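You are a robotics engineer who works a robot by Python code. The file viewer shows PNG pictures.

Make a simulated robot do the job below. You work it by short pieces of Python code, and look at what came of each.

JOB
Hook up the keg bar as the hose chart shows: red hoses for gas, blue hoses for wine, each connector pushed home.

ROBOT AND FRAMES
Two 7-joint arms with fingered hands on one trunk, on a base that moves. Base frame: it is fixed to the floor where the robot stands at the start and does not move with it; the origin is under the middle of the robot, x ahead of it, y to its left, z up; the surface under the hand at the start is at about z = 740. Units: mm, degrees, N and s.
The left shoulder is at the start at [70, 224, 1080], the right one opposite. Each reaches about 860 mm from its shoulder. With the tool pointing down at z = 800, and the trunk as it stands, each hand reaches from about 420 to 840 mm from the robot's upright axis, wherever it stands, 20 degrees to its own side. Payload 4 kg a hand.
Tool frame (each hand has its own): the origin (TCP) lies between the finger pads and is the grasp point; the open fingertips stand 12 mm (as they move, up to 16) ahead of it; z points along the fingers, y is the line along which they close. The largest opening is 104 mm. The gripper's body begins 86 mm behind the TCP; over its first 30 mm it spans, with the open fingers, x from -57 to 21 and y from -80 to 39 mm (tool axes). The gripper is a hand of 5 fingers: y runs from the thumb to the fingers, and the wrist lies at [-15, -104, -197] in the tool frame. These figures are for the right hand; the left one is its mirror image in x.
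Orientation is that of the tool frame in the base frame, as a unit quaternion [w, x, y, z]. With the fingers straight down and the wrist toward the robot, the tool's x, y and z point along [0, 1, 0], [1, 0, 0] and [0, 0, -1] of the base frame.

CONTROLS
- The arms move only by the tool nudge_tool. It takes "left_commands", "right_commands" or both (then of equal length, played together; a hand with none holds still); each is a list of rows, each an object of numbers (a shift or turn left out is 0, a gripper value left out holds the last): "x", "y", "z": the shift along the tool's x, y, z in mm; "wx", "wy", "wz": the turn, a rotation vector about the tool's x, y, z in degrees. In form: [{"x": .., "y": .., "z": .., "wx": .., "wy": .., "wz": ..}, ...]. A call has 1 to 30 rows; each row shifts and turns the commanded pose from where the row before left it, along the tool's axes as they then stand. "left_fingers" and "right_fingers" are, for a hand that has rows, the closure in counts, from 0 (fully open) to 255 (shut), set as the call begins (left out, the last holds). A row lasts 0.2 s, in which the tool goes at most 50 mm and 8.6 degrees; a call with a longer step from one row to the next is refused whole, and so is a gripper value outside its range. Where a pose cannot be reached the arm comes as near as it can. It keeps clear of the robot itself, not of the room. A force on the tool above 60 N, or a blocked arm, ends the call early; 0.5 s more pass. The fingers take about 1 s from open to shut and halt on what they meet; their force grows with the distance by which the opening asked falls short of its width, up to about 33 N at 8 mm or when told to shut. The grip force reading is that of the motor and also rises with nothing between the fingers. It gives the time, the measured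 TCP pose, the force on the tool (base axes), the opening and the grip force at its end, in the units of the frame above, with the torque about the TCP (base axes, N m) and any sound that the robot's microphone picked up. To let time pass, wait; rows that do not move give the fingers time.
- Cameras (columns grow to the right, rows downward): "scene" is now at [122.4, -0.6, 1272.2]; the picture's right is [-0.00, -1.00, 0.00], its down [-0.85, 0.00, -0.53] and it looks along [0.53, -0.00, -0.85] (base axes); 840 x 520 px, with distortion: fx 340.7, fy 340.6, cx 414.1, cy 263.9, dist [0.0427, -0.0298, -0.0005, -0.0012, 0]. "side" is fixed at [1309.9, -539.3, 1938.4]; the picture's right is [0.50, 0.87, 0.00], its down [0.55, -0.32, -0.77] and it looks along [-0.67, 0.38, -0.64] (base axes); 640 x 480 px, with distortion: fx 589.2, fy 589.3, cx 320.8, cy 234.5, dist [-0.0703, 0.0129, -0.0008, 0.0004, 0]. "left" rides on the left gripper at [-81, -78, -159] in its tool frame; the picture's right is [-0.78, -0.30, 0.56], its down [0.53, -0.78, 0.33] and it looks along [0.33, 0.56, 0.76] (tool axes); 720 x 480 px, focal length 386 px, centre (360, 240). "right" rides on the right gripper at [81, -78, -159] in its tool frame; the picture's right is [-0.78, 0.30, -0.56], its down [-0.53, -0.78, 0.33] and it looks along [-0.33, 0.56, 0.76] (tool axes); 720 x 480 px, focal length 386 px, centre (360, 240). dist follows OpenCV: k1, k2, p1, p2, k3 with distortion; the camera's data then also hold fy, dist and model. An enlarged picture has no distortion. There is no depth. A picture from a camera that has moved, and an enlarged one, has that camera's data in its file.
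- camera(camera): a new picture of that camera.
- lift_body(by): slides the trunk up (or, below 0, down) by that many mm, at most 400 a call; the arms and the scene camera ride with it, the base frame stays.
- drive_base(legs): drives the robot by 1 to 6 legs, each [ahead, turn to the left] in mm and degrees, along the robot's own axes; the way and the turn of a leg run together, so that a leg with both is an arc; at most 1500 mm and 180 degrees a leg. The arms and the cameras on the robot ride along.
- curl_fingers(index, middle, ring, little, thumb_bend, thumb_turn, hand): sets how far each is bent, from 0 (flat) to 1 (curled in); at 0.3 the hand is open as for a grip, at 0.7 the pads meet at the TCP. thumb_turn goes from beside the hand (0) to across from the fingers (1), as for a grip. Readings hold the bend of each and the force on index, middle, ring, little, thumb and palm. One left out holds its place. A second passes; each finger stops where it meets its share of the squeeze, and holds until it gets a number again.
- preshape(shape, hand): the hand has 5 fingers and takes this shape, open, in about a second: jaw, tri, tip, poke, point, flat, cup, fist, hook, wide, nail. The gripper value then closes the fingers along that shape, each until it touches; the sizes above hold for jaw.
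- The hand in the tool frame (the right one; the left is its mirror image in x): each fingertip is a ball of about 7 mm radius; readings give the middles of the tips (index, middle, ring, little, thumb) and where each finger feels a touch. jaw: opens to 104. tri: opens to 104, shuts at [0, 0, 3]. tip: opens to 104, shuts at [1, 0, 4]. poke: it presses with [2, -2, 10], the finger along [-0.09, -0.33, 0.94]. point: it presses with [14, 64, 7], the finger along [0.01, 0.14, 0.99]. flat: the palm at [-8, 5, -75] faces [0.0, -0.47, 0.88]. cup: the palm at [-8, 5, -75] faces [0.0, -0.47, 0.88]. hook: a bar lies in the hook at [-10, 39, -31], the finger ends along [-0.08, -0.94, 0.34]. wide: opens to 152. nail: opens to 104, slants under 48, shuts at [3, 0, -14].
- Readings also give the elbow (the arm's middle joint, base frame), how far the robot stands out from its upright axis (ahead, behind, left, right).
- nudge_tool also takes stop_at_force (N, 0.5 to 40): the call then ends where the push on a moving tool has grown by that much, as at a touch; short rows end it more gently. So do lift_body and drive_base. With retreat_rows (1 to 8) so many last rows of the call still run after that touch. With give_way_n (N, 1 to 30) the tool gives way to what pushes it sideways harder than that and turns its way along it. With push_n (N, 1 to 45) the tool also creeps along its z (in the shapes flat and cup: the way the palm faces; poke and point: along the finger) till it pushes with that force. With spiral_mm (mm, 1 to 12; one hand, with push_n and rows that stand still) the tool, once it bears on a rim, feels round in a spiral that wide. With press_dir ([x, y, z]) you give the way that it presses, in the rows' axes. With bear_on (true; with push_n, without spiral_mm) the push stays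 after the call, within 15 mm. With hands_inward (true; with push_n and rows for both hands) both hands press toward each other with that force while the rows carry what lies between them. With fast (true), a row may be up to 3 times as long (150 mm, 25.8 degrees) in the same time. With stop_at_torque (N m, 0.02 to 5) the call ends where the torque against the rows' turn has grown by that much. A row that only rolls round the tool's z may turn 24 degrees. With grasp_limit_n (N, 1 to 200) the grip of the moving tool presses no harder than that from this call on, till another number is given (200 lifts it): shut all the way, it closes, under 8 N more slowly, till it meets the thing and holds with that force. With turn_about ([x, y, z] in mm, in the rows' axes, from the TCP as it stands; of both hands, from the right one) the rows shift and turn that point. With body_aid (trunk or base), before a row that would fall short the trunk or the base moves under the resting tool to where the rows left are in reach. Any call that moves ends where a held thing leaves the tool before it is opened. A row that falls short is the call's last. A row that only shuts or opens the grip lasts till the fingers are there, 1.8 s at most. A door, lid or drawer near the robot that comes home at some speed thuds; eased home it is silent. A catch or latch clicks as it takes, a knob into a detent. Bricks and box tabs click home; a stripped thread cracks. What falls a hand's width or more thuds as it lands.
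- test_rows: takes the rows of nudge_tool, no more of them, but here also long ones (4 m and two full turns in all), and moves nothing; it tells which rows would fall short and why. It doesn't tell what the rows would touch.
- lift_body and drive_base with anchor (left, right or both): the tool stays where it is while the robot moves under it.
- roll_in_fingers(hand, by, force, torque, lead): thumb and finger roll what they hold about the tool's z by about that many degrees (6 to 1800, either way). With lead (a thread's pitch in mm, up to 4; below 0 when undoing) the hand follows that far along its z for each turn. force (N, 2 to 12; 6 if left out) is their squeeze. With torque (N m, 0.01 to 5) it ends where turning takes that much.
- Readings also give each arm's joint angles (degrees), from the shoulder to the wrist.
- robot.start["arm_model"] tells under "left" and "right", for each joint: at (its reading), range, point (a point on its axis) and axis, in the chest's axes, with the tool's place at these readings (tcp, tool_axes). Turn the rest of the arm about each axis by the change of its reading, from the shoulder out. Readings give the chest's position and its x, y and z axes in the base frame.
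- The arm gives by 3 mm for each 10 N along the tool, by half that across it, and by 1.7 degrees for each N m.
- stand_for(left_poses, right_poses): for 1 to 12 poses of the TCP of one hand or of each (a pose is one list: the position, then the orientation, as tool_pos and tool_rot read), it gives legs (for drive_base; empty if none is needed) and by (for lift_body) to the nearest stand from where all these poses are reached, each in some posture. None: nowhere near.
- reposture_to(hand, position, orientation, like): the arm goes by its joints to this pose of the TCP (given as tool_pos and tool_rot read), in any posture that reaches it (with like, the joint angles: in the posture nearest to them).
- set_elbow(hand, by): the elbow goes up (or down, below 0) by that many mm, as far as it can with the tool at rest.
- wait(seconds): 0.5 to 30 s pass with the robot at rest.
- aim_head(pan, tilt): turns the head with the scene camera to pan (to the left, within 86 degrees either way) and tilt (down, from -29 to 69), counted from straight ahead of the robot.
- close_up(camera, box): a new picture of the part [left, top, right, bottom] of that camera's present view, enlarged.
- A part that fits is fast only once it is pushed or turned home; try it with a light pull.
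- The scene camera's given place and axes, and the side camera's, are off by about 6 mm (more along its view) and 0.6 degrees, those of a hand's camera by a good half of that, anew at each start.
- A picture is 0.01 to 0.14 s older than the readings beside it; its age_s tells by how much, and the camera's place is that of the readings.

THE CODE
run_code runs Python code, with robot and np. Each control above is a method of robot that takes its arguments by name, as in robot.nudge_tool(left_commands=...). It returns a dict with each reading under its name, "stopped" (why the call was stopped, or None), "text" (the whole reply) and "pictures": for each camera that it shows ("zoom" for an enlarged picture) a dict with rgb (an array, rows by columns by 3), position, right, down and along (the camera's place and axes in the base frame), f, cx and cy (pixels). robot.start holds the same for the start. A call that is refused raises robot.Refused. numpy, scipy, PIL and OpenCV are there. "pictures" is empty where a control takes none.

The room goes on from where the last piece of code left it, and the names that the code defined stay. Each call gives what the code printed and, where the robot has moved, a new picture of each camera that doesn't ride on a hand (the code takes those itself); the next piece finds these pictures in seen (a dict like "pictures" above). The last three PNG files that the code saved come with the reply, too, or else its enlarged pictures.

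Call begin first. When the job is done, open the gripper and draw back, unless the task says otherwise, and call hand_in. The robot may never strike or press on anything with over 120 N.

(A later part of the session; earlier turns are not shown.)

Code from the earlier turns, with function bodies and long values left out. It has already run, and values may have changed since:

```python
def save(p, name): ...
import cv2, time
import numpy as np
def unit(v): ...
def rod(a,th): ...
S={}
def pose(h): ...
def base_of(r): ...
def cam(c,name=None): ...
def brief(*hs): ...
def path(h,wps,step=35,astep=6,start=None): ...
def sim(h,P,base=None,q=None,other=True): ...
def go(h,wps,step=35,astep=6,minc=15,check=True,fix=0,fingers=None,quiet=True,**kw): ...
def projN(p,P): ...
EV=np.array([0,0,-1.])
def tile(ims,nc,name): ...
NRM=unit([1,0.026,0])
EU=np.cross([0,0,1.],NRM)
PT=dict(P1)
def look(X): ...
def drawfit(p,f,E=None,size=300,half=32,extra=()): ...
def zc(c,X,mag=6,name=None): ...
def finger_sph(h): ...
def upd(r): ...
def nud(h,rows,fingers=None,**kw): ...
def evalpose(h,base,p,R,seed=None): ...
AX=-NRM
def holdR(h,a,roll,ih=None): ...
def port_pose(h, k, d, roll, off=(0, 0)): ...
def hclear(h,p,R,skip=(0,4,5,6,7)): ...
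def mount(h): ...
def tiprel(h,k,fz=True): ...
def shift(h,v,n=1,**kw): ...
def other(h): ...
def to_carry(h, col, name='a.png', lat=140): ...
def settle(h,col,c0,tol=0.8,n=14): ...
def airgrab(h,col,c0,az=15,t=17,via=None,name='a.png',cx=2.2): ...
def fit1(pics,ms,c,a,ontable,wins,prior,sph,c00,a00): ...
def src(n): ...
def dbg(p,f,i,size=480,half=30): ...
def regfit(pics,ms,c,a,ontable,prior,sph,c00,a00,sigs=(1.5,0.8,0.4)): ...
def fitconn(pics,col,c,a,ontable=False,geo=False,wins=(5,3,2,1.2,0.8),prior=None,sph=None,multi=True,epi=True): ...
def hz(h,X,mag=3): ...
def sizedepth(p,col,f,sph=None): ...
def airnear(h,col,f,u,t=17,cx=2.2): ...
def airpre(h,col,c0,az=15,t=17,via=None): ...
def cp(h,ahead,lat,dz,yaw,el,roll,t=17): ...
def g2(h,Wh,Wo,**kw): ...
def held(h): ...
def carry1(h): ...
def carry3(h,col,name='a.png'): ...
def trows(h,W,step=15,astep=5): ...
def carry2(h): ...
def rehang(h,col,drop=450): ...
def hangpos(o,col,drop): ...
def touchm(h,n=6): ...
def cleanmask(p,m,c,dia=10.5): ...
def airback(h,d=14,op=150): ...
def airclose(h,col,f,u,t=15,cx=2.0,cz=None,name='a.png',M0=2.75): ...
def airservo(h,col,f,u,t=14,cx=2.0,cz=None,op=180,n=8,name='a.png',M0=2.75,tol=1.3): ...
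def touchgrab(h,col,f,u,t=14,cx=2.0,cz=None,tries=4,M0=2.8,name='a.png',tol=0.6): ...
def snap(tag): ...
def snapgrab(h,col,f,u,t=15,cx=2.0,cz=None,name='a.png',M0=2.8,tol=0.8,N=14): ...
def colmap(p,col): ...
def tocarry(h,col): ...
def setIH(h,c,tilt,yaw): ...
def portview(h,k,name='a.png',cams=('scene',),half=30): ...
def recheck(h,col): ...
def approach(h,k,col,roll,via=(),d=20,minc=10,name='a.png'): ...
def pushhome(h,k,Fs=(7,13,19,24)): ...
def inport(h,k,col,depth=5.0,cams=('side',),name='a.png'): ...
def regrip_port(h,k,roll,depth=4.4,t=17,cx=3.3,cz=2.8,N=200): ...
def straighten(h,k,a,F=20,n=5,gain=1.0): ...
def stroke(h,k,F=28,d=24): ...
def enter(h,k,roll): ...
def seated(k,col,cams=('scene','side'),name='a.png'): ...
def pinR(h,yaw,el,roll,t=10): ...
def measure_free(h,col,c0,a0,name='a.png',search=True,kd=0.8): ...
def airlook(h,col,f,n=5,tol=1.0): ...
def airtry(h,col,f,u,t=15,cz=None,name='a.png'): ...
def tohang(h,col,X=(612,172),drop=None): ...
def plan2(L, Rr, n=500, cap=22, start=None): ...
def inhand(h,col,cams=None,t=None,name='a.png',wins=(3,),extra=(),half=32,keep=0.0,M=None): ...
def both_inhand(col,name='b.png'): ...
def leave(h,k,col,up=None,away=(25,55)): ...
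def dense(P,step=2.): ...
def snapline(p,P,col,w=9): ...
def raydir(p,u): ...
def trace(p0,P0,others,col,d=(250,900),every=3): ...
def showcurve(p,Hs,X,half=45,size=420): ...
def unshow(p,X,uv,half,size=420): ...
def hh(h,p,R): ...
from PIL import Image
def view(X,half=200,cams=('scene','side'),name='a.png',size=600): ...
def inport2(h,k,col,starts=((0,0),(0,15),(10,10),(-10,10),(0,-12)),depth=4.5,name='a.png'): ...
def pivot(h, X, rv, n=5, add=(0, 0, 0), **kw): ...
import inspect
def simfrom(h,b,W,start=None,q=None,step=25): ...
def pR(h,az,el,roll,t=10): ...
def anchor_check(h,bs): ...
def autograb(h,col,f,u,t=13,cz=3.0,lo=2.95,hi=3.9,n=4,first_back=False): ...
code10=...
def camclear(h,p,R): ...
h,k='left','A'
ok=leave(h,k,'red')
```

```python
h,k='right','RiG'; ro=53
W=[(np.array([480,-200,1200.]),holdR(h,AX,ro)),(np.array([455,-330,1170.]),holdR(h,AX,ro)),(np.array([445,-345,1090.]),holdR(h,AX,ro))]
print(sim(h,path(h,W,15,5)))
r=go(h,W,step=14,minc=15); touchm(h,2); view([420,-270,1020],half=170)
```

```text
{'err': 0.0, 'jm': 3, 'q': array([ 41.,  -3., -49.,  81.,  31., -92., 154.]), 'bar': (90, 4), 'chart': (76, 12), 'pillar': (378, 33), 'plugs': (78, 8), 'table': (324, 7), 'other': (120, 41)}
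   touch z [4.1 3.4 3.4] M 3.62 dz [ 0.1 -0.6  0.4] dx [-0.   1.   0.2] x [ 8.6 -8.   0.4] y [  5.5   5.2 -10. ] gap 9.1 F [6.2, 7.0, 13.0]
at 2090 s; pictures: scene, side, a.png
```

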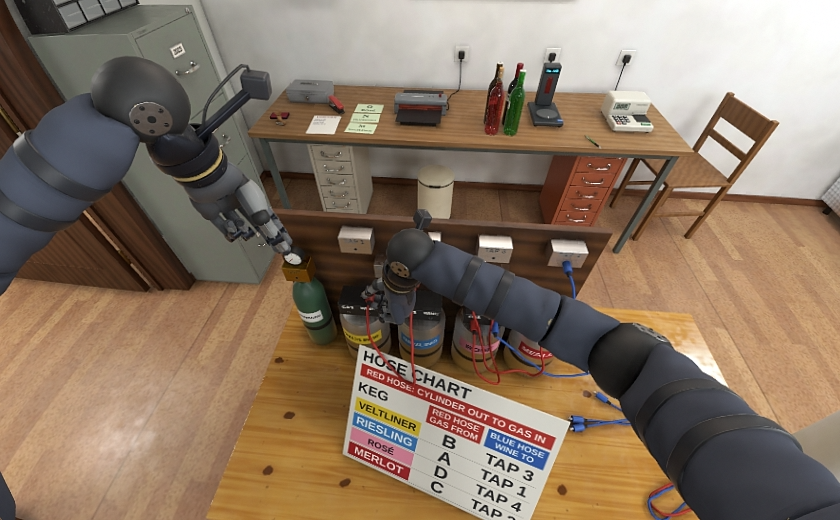

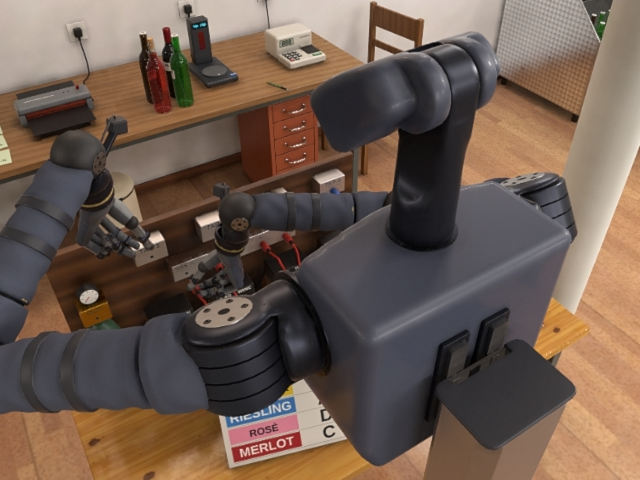

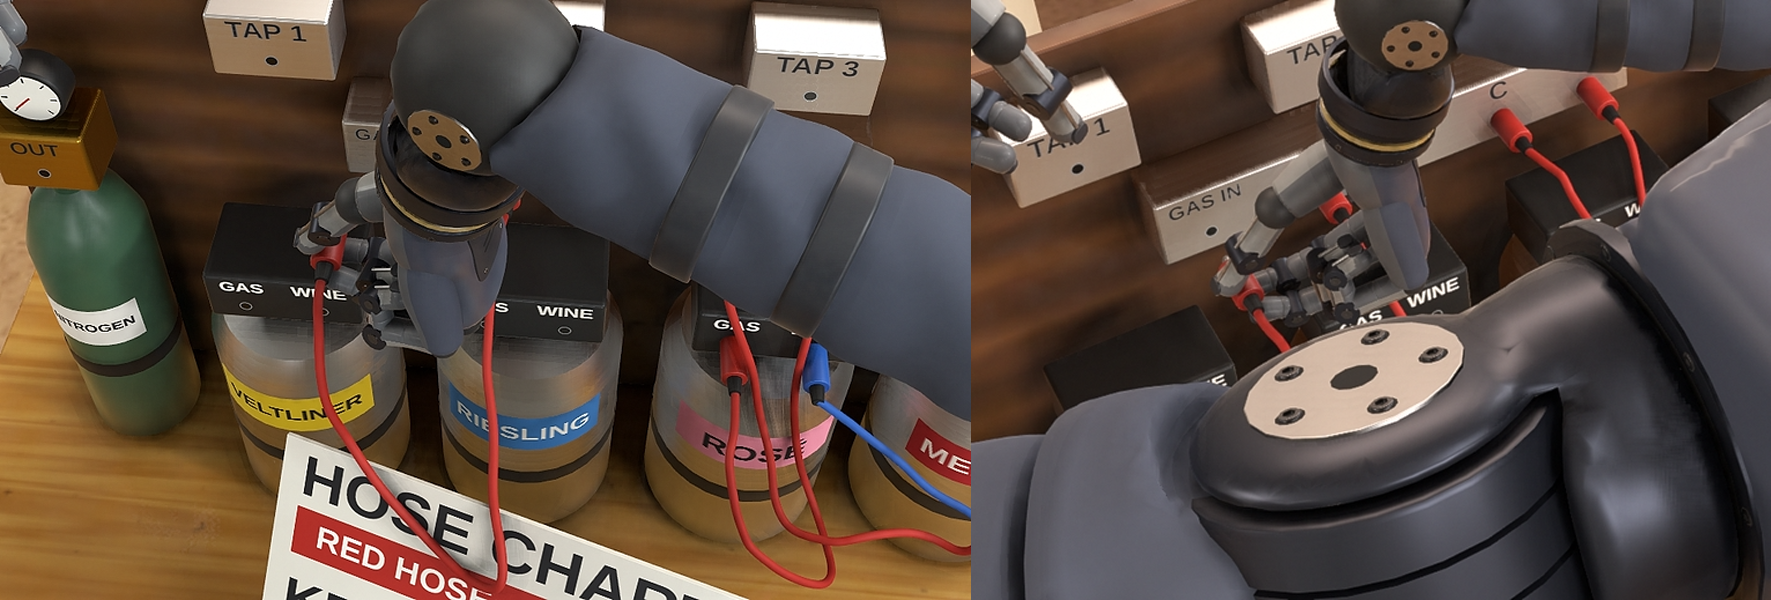

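```python
W=[(np.array([430,-335,1200.]),holdR(h,AX,ro)),(np.array([430,-200,1240.]),holdR(h,AX,ro)),(np.array([430,-150,1200.]),holdR(h,AX,ro))]
print(sim(h,path(h,W,15,5)))
r=go(h,W,step=12,minc=15); touchm(h,2); view([440,-230,1040],half=190)
```

```text
{'err': 0.0, 'jm': 7, 'q': array([ 64.,  36., -63., 103.,  71., -87., 160.]), 'bar': (88, 6), 'chart': (88, 12), 'pillar': (420, 33), 'plugs': (84, 8), 'table': (337, 7), 'other': (118, 2)}
   touch z [4.2 4.4 3.4] M 3.95 dz [-0.4  0.5  1. ] dx [-1.7 -0.2 -0.3] x [ 7.8 -8.   1. ] y [ 6.1  6.  -9. ] gap 8.7 F [6.4, 7.3, 13.4]
at 2097 s; pictures: scene, side, a.png
```

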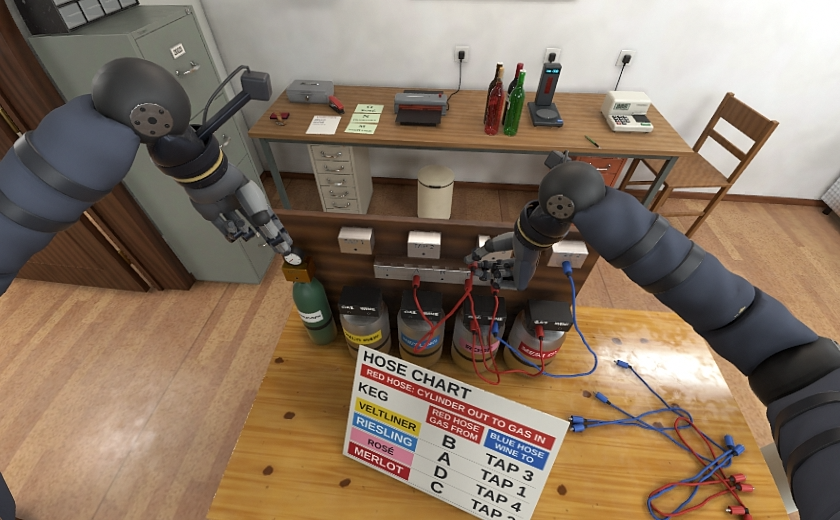

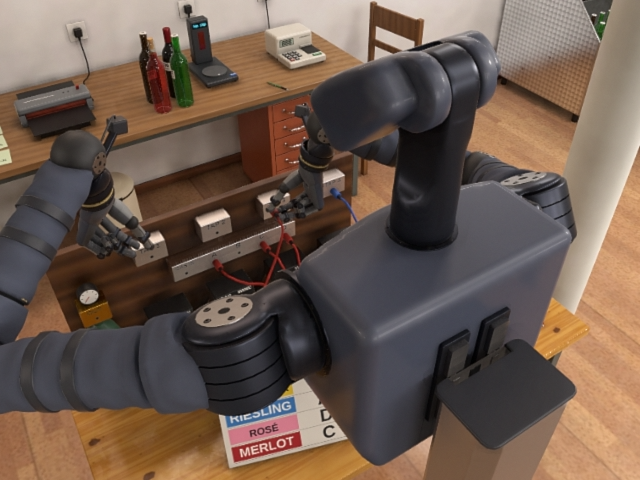

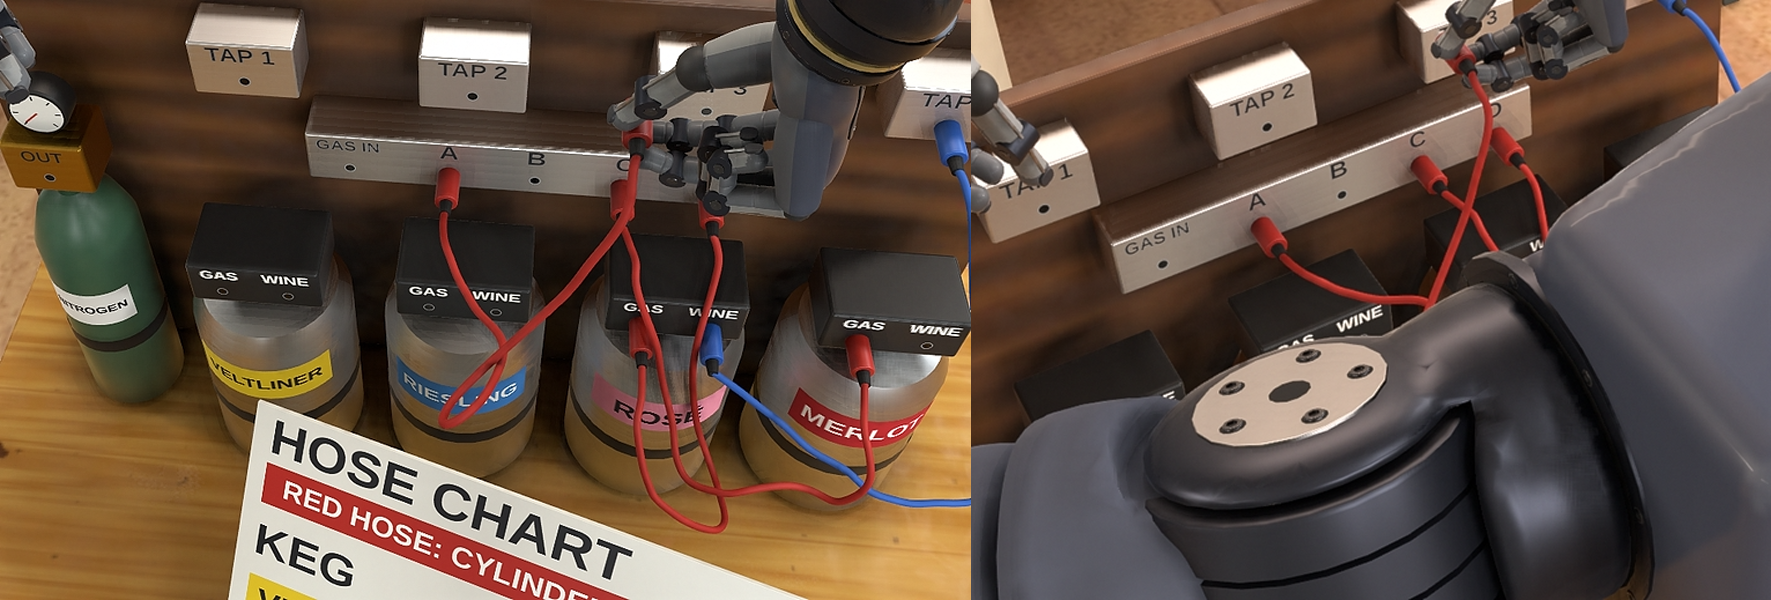

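```python
W=[port_pose(h,k,35,ro,off=(70,130)),port_pose(h,k,28,ro,off=(45,70))]
print(sim(h,path(h,W,15,5)))
r=go(h,W,step=10,minc=12,stop_at_force=4); touchm(h,2); look(PT[k]); view(PT[k]+[30,20,30],half=130,cams=('scene',),name='a.png'); save(cam('right'),'b.png')
```

```text
{'err': 0.0, 'jm': 13, 'q': array([ 29.,  11., -41.,  90.,  32., -88., 142.]), 'bar': (45, 4), 'chart': (46, 12), 'pillar': (434, 33), 'plugs': (64, 8), 'table': (262, 7), 'other': (249, 41)}
   touch z [4.2 3.8 3.1] M 3.67 dz [ 0.1 -0.1 -0.7] dx [-0.5 -0.2 -0.6] x [ 7.9 -8.   1. ] y [ 6.   6.2 -8.8] gap 8.8 F [6.3, 7.1, 13.4]
at 2106 s; pictures: scene, side, a.png, b.png
```

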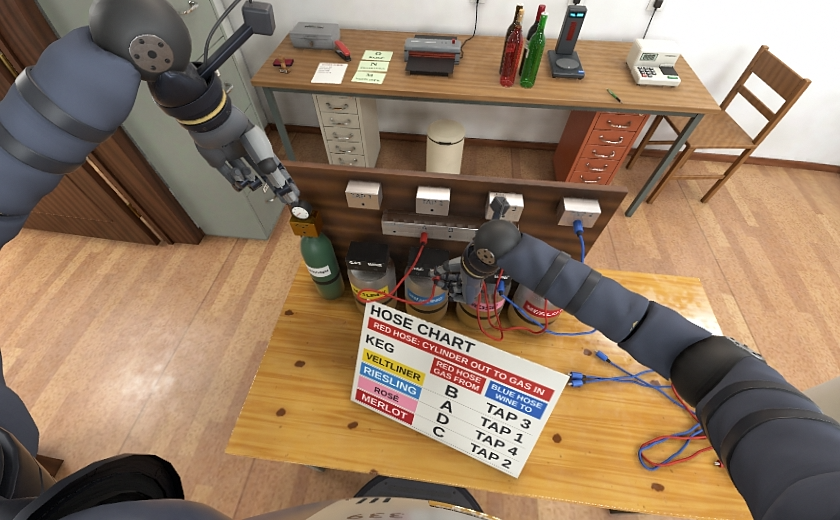

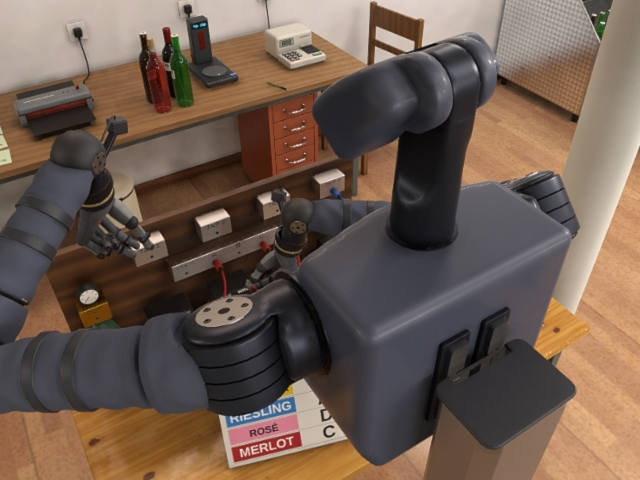

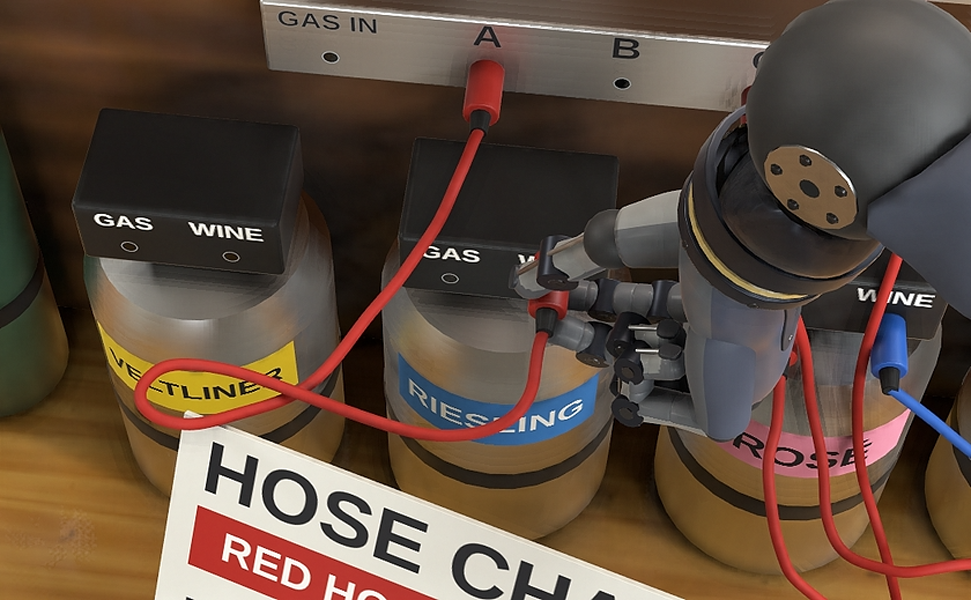

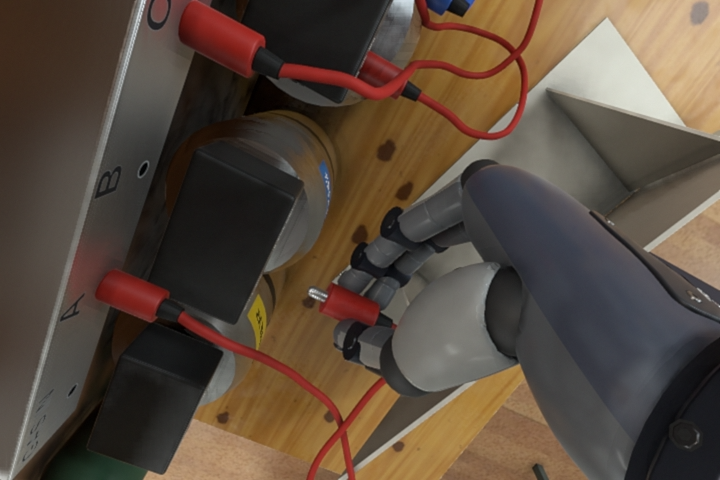

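```python
f=approach(h,k,'red',ro,via=[port_pose(h,k,24,ro,off=(15,25))],name='b.png'); ims=portview(h,k,name=None); touchm(h,2)
print(camclear(h,*port_pose(h,k,-8.7,ro)),hclear(h,*port_pose(h,k,-8.7,ro)))
tile(ims+[cv2.resize(i,(400,400)) for i in f['ims']],4,'b.png'); view(PT[k]+[30,-20,0],half=150,cams=('scene',),name='a.png')
```

```text
t 2108.8 stopped None base [ 979.5 -197.4 -177.9 1438.5]
  right [439.6, -270.2, 957.0] [-0.091, 0.045, 0.89, -0.443] F [0.8, -0.4, 0.6] gap 8.8 grip 14.1 q [43.0, 13.0, -70.0, 74.0, 45.0, -65.0, 156.0]
right c [ 5.   -2.03  3.68] tilt 13.4 yaw -1.9 tip [26.34 -2.76  8.78] [35] (0.17, 0.145, 0.67, [])
(array([17.47, -0.56, -0.02]), array([-1.15,  0.47]))
   touch z [4.3 4.4 3. ] M 3.93 dz [ 0.2  0.6 -0.8] dx [-0.8  0.1 -0.8] x [ 7.6 -7.7  0.8] y [ 4.8  5.9 -9. ] gap 8.8 F [6.2, 7.1, 13.3]
{'bar': 22, 'plugs': 67} {'bar': (8, 8), 'chart': (57, 19), 'plugs': (41, 2)}
Traceback (most recent call last):
  File "code296", line 3, in <module>
    tile(ims+[cv2.resize(i,(400,400)) for i in f['ims']],4,'b.png'); view(PT[k]+[30,-20,0],half=150,cams=('scene',),name='a.png')
                                               ~^^^^^^^
TypeError: 'NoneType' object is not subscriptable
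at 2109 s; pictures: scene, side, 3149_zoom.png, 3152_zoom.png, 3154_zoom.png
```

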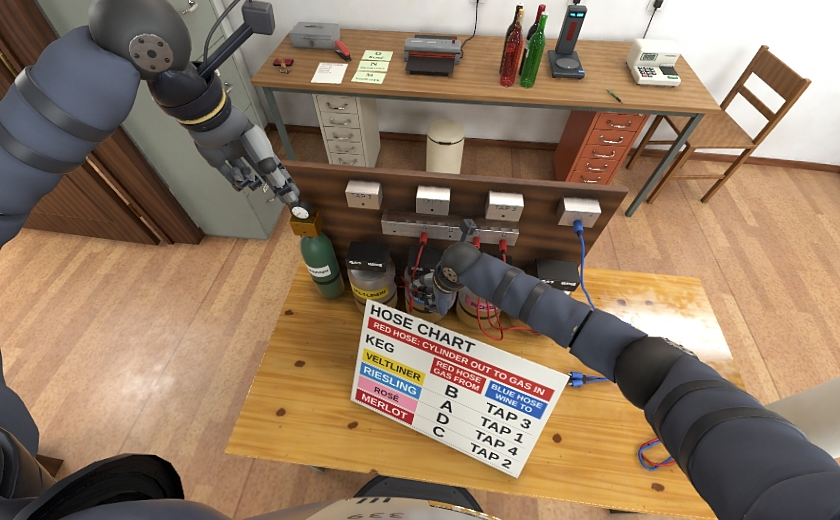

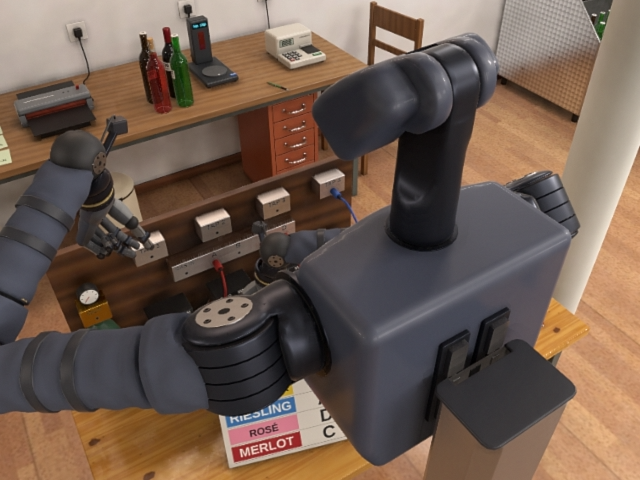

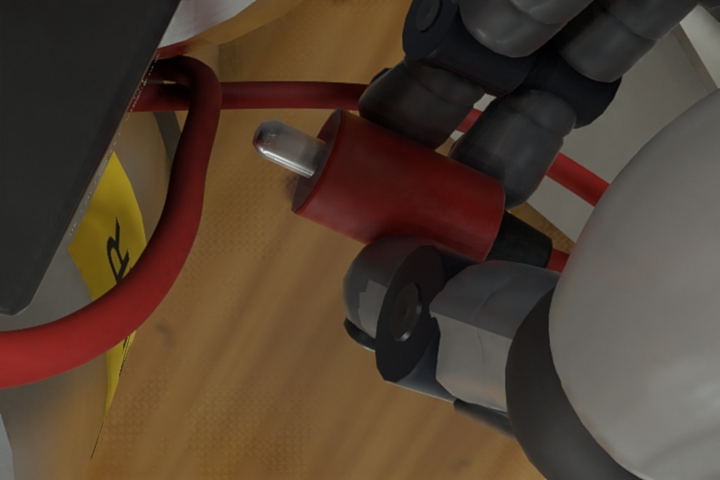

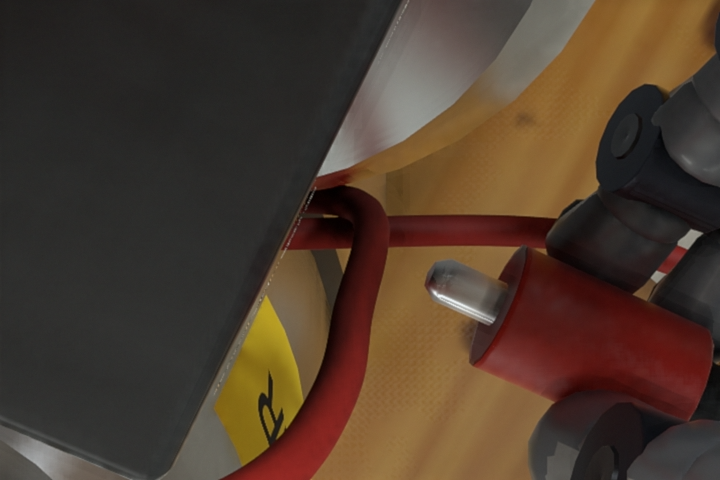

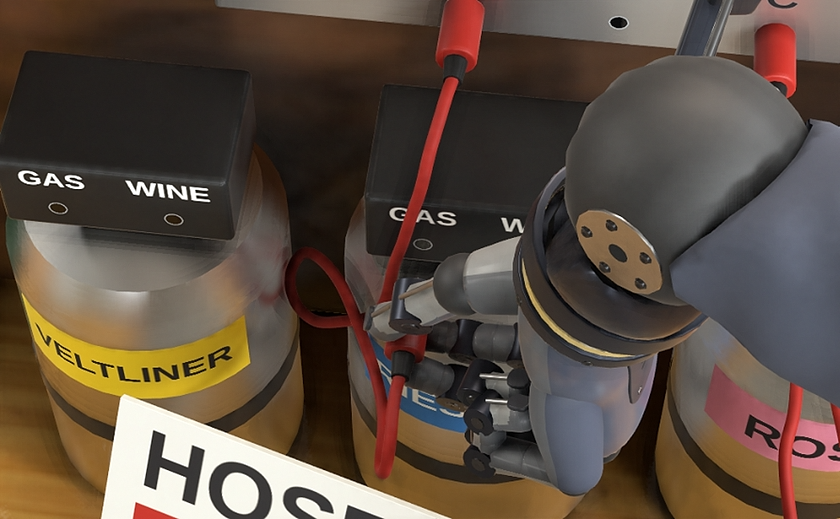

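```python
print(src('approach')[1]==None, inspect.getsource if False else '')
W=[port_pose(h,k,3.5,ro,off=(1,2)),port_pose(h,k,3.5,ro,off=(-24,4))]
r=go(h,W,step=4,check=False,stop_at_force=3); print(r['stopped'],tiprel(h,k)[0]); upd(robot.wait(seconds=0.5))
im1=np.asarray(zc('scene',PT[k]+[10,-10,0],mag=6)['rgb']).astype(np.uint8)
r=go(h,[port_pose(h,k,4.5,ro,off=(0,0))],step=4,check=False,stop_at_force=3); upd(robot.wait(seconds=0.5))
im2=np.asarray(zc('scene',PT[k]+[10,-10,0],mag=6)['rgb']).astype(np.uint8); tile([im1,im2],2,'b.png')
portview(h,k,name='a.png'); touchm(h,2)
```

```text
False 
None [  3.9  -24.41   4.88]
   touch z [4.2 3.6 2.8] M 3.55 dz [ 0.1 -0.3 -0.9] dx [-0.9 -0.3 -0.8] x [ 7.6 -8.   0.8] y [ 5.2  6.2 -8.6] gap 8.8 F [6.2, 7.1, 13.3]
at 2115 s; pictures: scene, side, b.png, a.png
```

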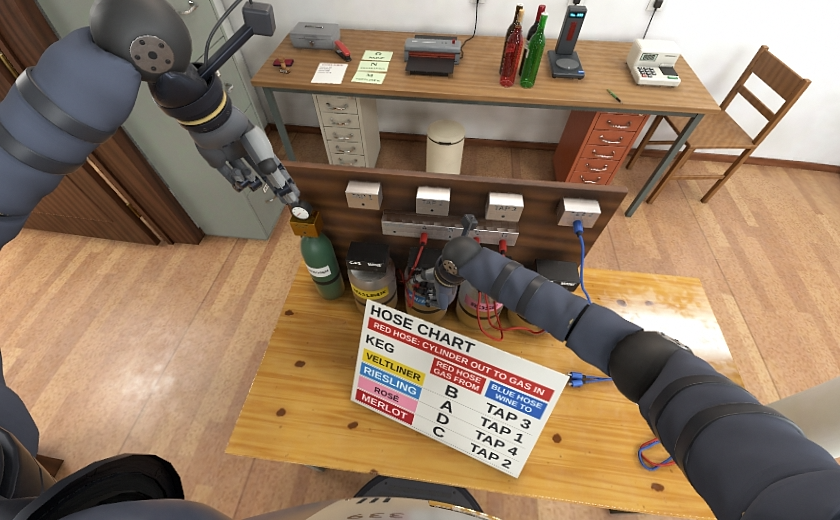

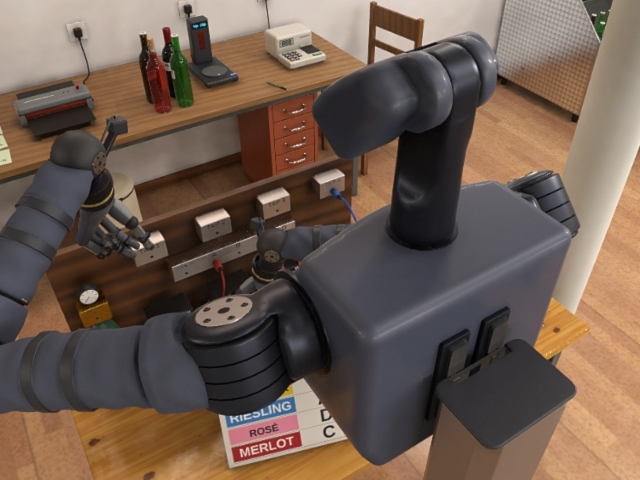

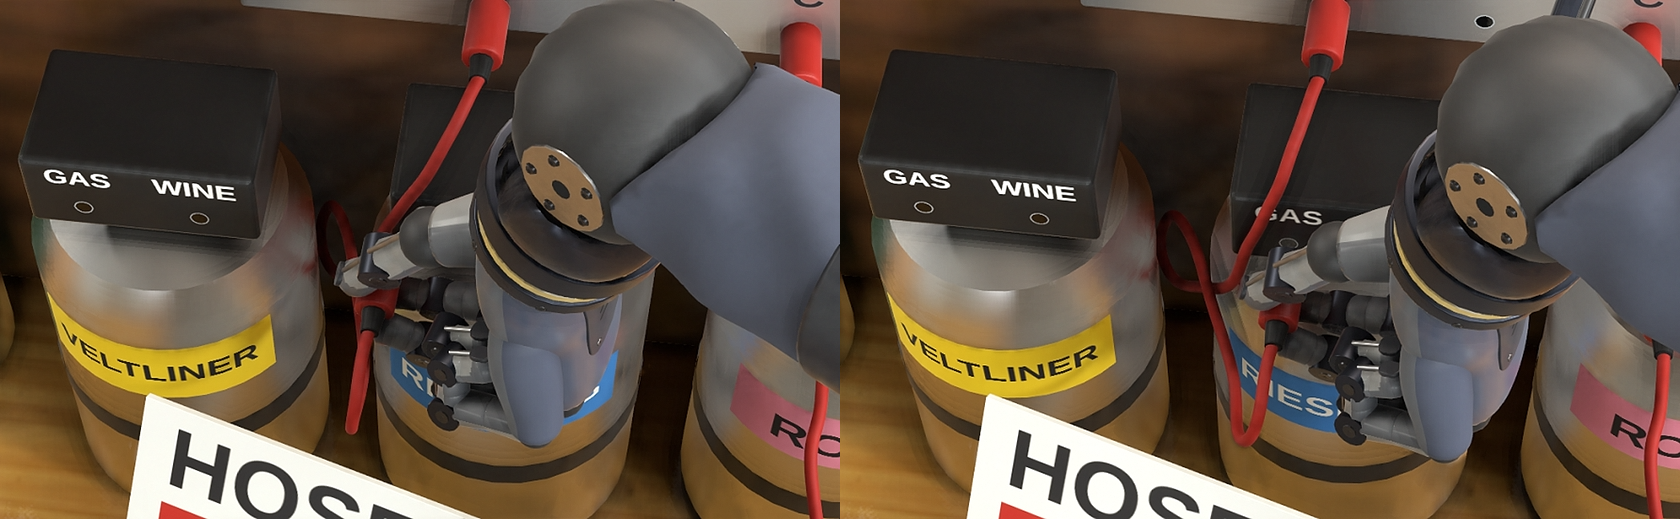

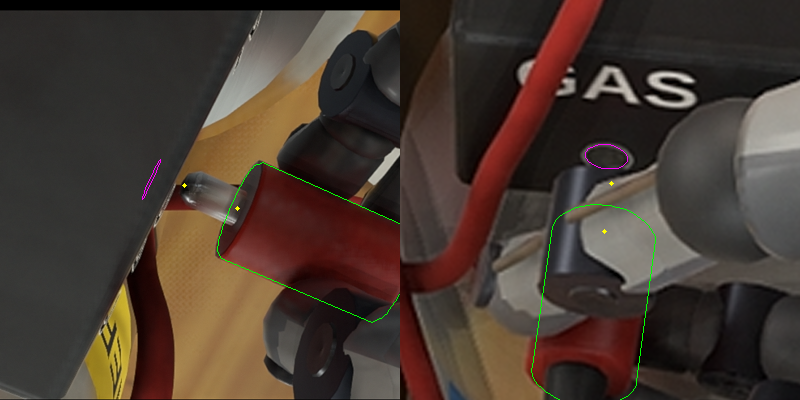

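```python
ok=enter(h,k,ro); print(ok)
if ok:
    sn=stroke(h,k,F=16,d=14); print(sn); portview(h,k,name='b.png'); touchm(h,2)
```

```text
aligned [ 2.92 -0.19  0.74]
feel [-0.79 -0.96 -0.94] [-0.12 -0.26] [1.4, 1.2, 0.6] True
7 [] [6.9, 2.6, -3.3] [ 0.95 -0.62 -1.72]
   touch z [5.3 4.4 3.9] M 4.53 dz [0.3 1.  1.3] dx [0.5 0.9 1. ] x [10.7 -4.   3.2] y [ 6.2  6.  -8.4] gap 2.4 F [12.6, 22.2, 20.5]
False
at 2120 s; pictures: scene, side, a.png
```

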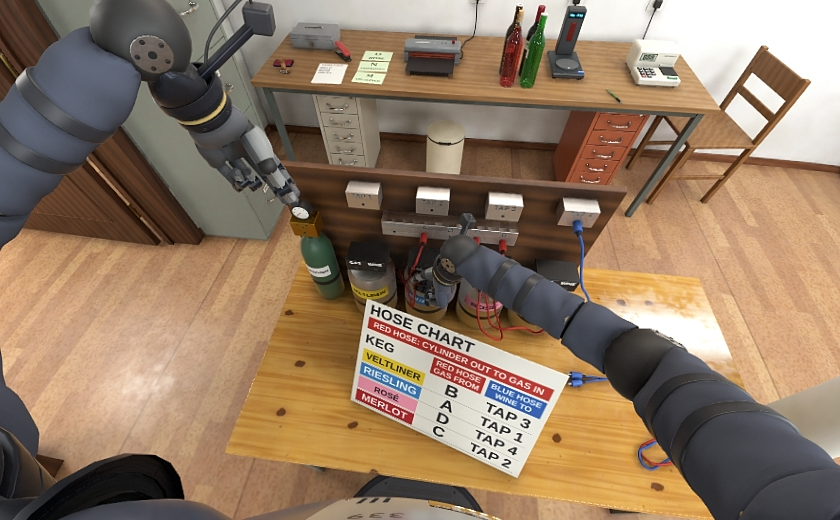

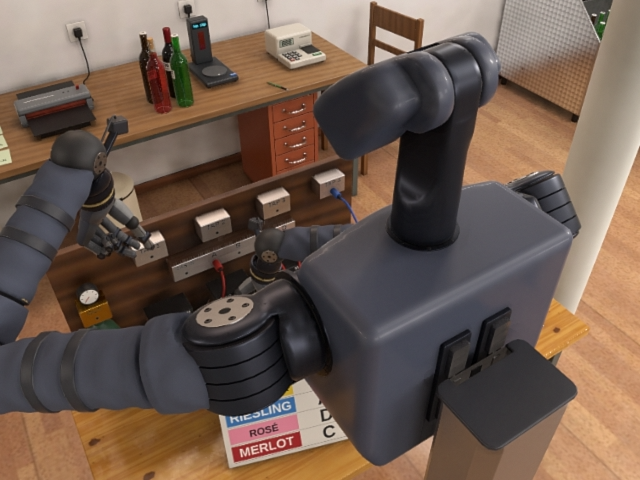

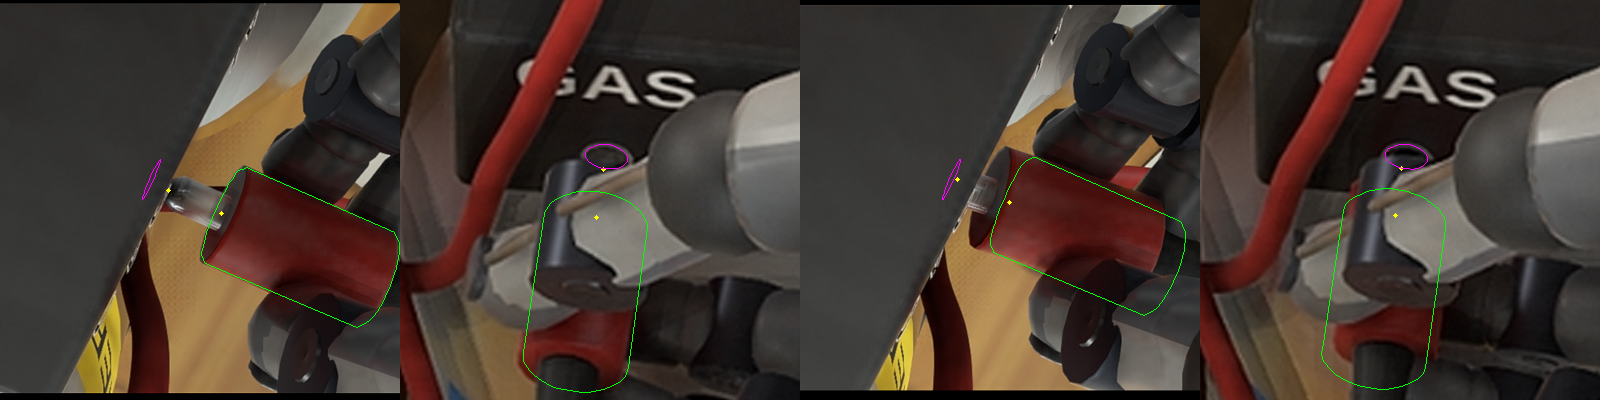

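```python
nud(h,[{}]*4,255,grasp_limit_n=7); touchm(h,2); print(tiprel(h,k)[0],S[h+'_force'])
def inport2(h,k,col,starts=((0,0),),depth=4.0,cams=('scene',),name='a.png'):
    X=PT[k]+NRM*17; pics=[hz(h,X,4)]+[zc(c,X,mag=6) for c in cams]; hole=PT[k]; best=None
    def pr(cc,aa):
        s=((hole-cc)@NRM)/(aa@NRM); q=cc+aa*s-hole; return np.r_[(q@EU)*0.4,q[2]*0.4]
    for yw,el in starts:
        a=unit(AX+EU*np.tan(np.radians(yw))+np.array([0,0,np.tan(np.radians(el))]))
        try: f=fitconn(pics,col,hole-a*(21.95-depth),a,sph=finger_sph(h),prior=pr,wins=(3,))
        except Exception as ex: print(ex); continue
        d=f['c']+f['a']*21.95-hole
        print((yw,el),'tip',np.round([d@NRM,d@EU,d[2]],1),'ang',np.degrees([f['a']@EU,f['a'][2]]).round(0),f['n'],f['rms'])
        sc=sum(f['n'])/(0.15+f['rms'][0])
        if best is None or sc>best[0]: best=(sc,f)
    f=best[1]; f['ims']=[drawfit(q,f,size=400,extra=[hole]) for q in pics]
    if name: tile(f['ims'],len(pics),name)
    return f
f=inport2(h,k,'red')
```

```text
touch z [5.2 5.1 3.8] M 4.73 dz [-1.3  1.3  0.6] dx [-1.1  3.1  1.1] x [ 9.1 -6.   1.8] y [ 5.8  7.  -8.4] gap 1.2 F [7.0, 11.6, 9.2]
[-0.39 -0.81 -1.24] [5.6, 1.8, -1.4]
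(0, 0) tip [ 0.  -0.4  0. ] ang [-3.  1.] [26, 8] (0.34, 0.239, 0.31, [0.2])
at 2122 s; pictures: scene, side, a.png
```

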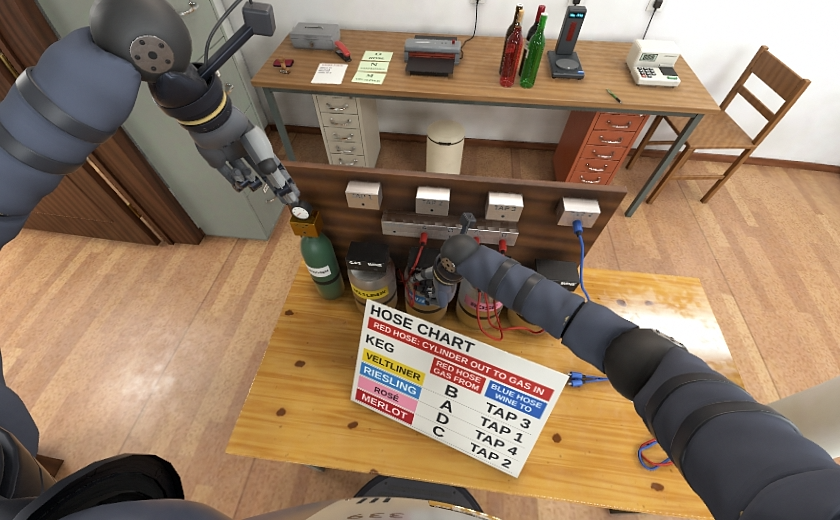

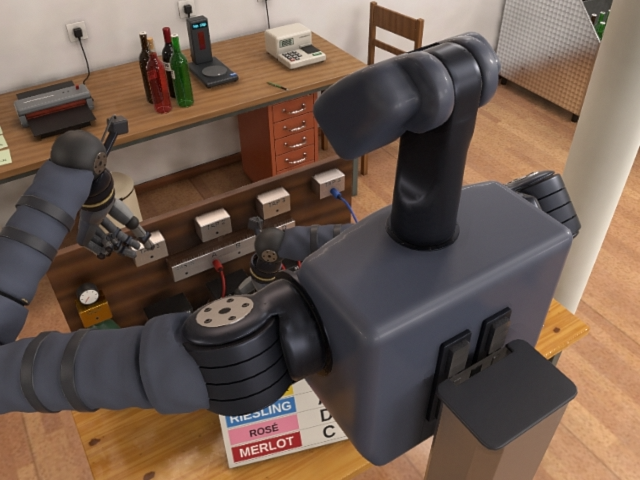

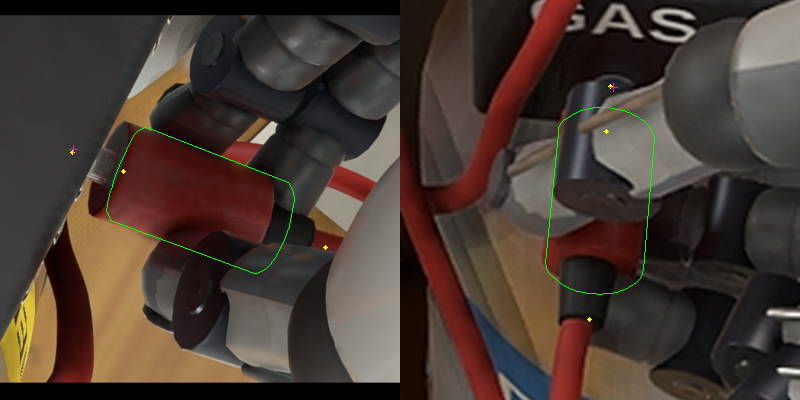

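```python
def push2(h,k,d=11,F=15,N=9):
    nud(h,[{}]*3,255,grasp_limit_n=N); touchm(h,1)
    r=shift(h,AX*d,n=4,stop_at_force=F); e,a=tiprel(h,k); print('push',r.get('heard'),bool(r['stopped']),S[h+'_force'],e); touchm(h,2); return 'snap' in str(r.get('heard'))
code10+='''
def push2(h,k,d=11,F=15,N=9):
    nud(h,[{}]*3,255,grasp_limit_n=N); touchm(h,1)
    r=shift(h,AX*d,n=4,stop_at_force=F); e,a=tiprel(h,k); print('push',r.get('heard'),bool(r['stopped']),S[h+'_force'],e); touchm(h,2); return 'snap' in str(r.get('heard'))
'''
sn=push2(h,k); print(sn); portview(h,k,name='a.png')
```

```text
touch z [4.7 4.3 4. ] M 4.33 dz [-1.3 -0.3  0.9] dx [-0.8  3.   1.4] x [ 9.9 -5.8  2.1] y [ 6.1  6.3 -8. ] gap 0.9 F [7.9, 11.1, 11.3]
push None False [19.3, 4.1, -2.5] [-1.81  0.04 -3.25]
   touch z [5.5 5.6 3.8] M 4.95 dz [ 0.9  0.5 -0.7] dx [0.6 1.7 1.2] x [10.4 -7.3  0.6] y [ 5.1  7.1 -8.1] gap 1.0 F [7.6, 20.4, 11.1]
False
at 2124 s; pictures: scene, side, a.png
```

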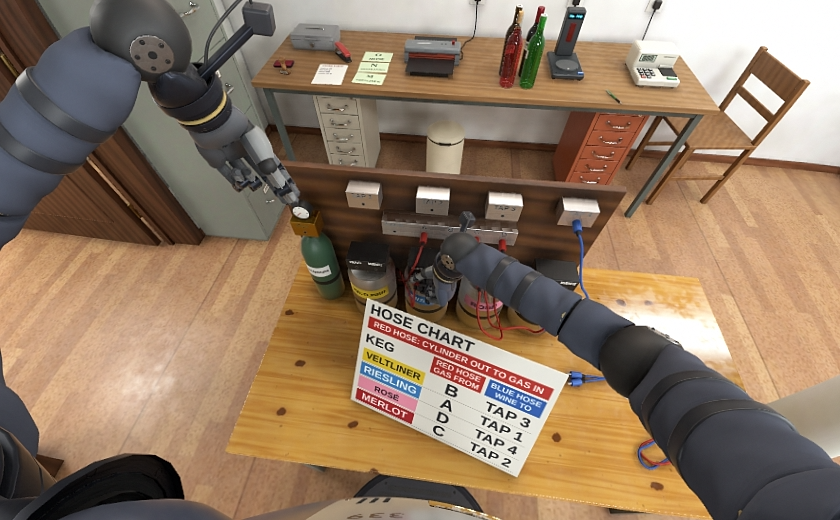

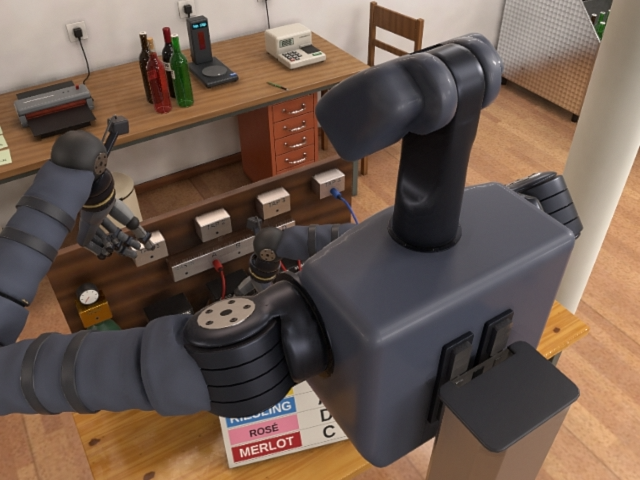

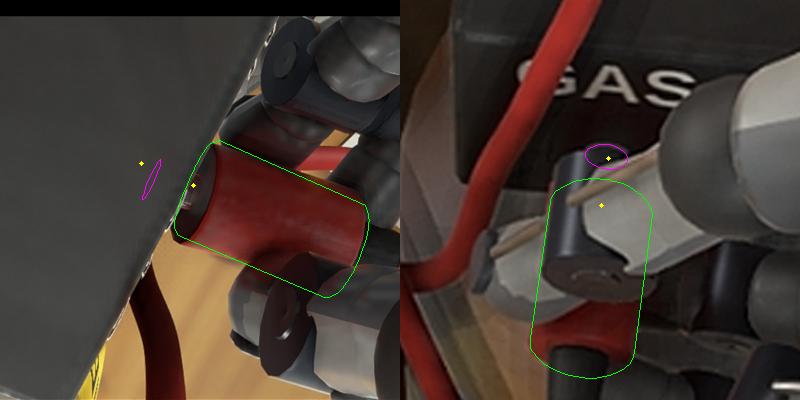

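```python
shift(h,NRM*7.5+[0,0,0.5],n=3); nud(h,[{}]*2); print(tiprel(h,k)[0],S[h+'_force']); touchm(h,2)
def campose(o,C,X,up=(0,0,1),spin=0):
    t,Mc=mount(o); z=unit(np.array(X,float)-C); x=unit(np.cross(z,up)); x=rod(z,np.radians(spin))@x; y=np.cross(z,x)
    R=np.array([x,y,z]).T@Mc.T; return np.array(C,float)-R@t,R
best=[]
for C in [(470,-560,1150),(500,-580,1100),(450,-600,1080),(440,-560,1200),(420,-600,1130)]:
    for sp in range(0,360,20):
        p_,R_=campose('left',np.array(C,float),PT[k],spin=sp); cl=hclear('left',p_,R_,skip=()); e=evalpose('left',base_of(S),p_,R_)
        best.append((min(e[0],min(v[0] for v in cl.values())/2),C,sp,p_.round(0),cl,e[1].round(0)))
best.sort(key=lambda v:-v[0])
for v in best[:8]: print(v)
```

```text
[-1.3   0.07 -3.13] [9.8, 3.9, -4.0]
   touch z [5.5 4.4 4. ] M 4.63 dz [ 0.1 -0.7 -0.2] dx [-1.5  3.4  0.6] x [10.1 -6.   0.8] y [ 5.8  6.8 -8. ] gap 0.9 F [8.2, 15.0, 9.8]
(36.0, (440, -560, 1200), 220, array([ 434., -393., 1099.]), {'bar': (72, 8), 'chart': (72, 12), 'plugs': (138, 4)}, array([ 15.,  43., -25.,  95.,  84., -51., 108.]))
(35.5, (440, -560, 1200), 200, array([ 423., -391., 1104.]), {'bar': (71, 4), 'chart': (79, 12), 'plugs': (133, 5)}, array([ 13.,  28.,  -9.,  98.,  63., -72., 132.]))
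(30.5, (440, -560, 1200), 240, array([ 444., -397., 1093.]), {'bar': (61, 14), 'chart': (74, 12), 'plugs': (140, 4)}, array([ 16.,  43., -26.,  87.,  99., -50.,  75.]))
(24.5, (440, -560, 1200), 260, array([ 450., -403., 1084.]), {'bar': (49, 14), 'chart': (86, 12), 'plugs': (143, 4)}, array([ 17.,  37., -20.,  77., 104., -61.,  45.]))
(23.302239225395027, (440, -560, 1200), 180, array([ 411., -393., 1105.]), {'bar': (58, 0), 'chart': (89, 9), 'plugs': (130, 5)}, array([ 17.,  15.,  -0.,  98.,  49., -89., 149.]))
(22.5, (420, -600, 1130), 180, array([ 403., -415., 1072.]), {'bar': (45, 8), 'chart': (79, 12), 'plugs': (136, 5)}, array([ 45.,  54., -69.,  83., 120., -39., 131.]))
(22.111853630108122, (470, -560, 1150), 180, array([ 421., -386., 1076.]), {'bar': (62, 6), 'chart': (55, 9), 'plugs': (118, 5)}, array([ 10.,  11.,   3.,  99.,  50., -81., 148.]))
(22.0, (470, -560, 1150), 100, array([ 394., -411., 1049.]), {'bar': (44, 13), 'chart': (82, 8), 'plugs': (118, 5)}, array([  50.,   38.,  -55.,   69.,   98.,  -72., -132.]))
at 2126 s; pictures: scene, side
```

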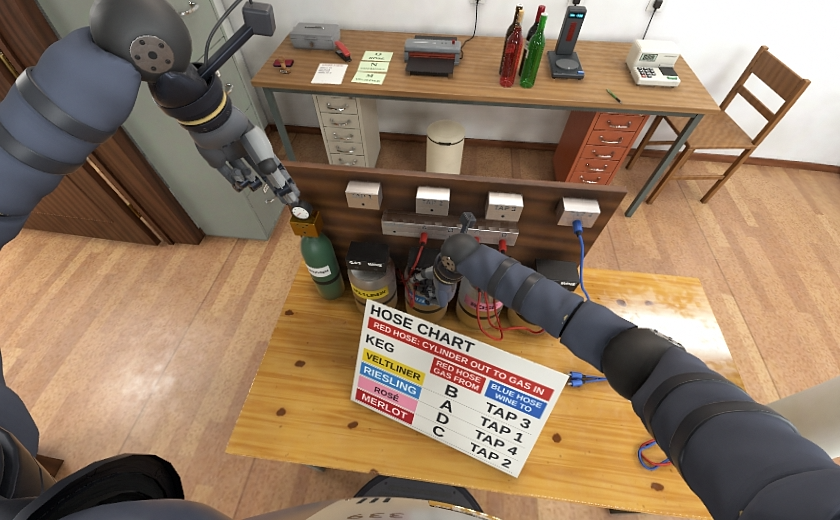

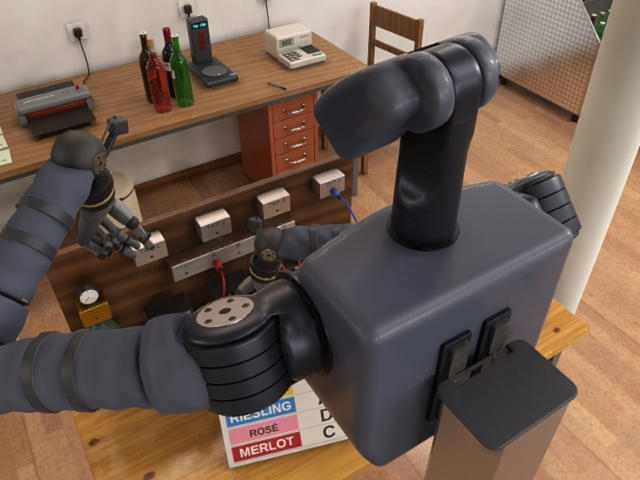

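```python
p_,R_=campose('left',np.array([440,-575,1205.]),PT[k],spin=215)
go('left',[(p_+[20,-20,90],R_),(p_,R_)],step=25,minc=25); brief('left')
def sideview(o,h,k,name='a.png',half=26):
    q=hz(o,PT[k]+NRM*12,6); p,R=pose(h); X=PT[k]+NRM*12; im=np.asarray(q['rgb']).astype(np.uint8).copy(); kk=q['f']/((X-q['position'])@q['along']); u_=projN(q,X); s=700/(2*half*kk)
    M=np.float32([[s,0,350-s*u_[0]],[0,s,350-s*u_[1]]]); im=cv2.warpAffine(im,M,(700,700),flags=cv2.INTER_CUBIC); T=lambda v:np.round((np.asarray(v)-u_)*s+350).astype(np.int32)
    th=np.linspace(0,2*np.pi,30); ring=PT[k]+3.2*(np.cos(th)[:,None]*EU+np.sin(th)[:,None]*EV); cv2.polylines(im,[T(projN(q,ring))],True,(255,0,255),1)
    cv2.polylines(im,[T(projN(q,np.array([PT[k],PT[k]+NRM*45])))],False,(0,255,255),1)
    im=np.clip(255*(im/255.)**0.7,0,255).astype(np.uint8); Image.fromarray(im).save(name); return q
q=sideview('left',h,k); print(S[h+'_force'])
```

```text
t 2130.3 stopped None base [ 981.3 -197.1 -177.9 1439.6]
  left [432.9, -406.1, 1109.0] [-0.666, 0.709, 0.071, -0.219] F [0.6, -0.5, 0.8] gap 27.2 grip 0.0 q [26.0, 55.0, -44.0, 95.0, 97.0, -40.0, 113.0]
[9.3, 2.4, -3.4]
at 2130 s; pictures: scene, side, a.png
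```

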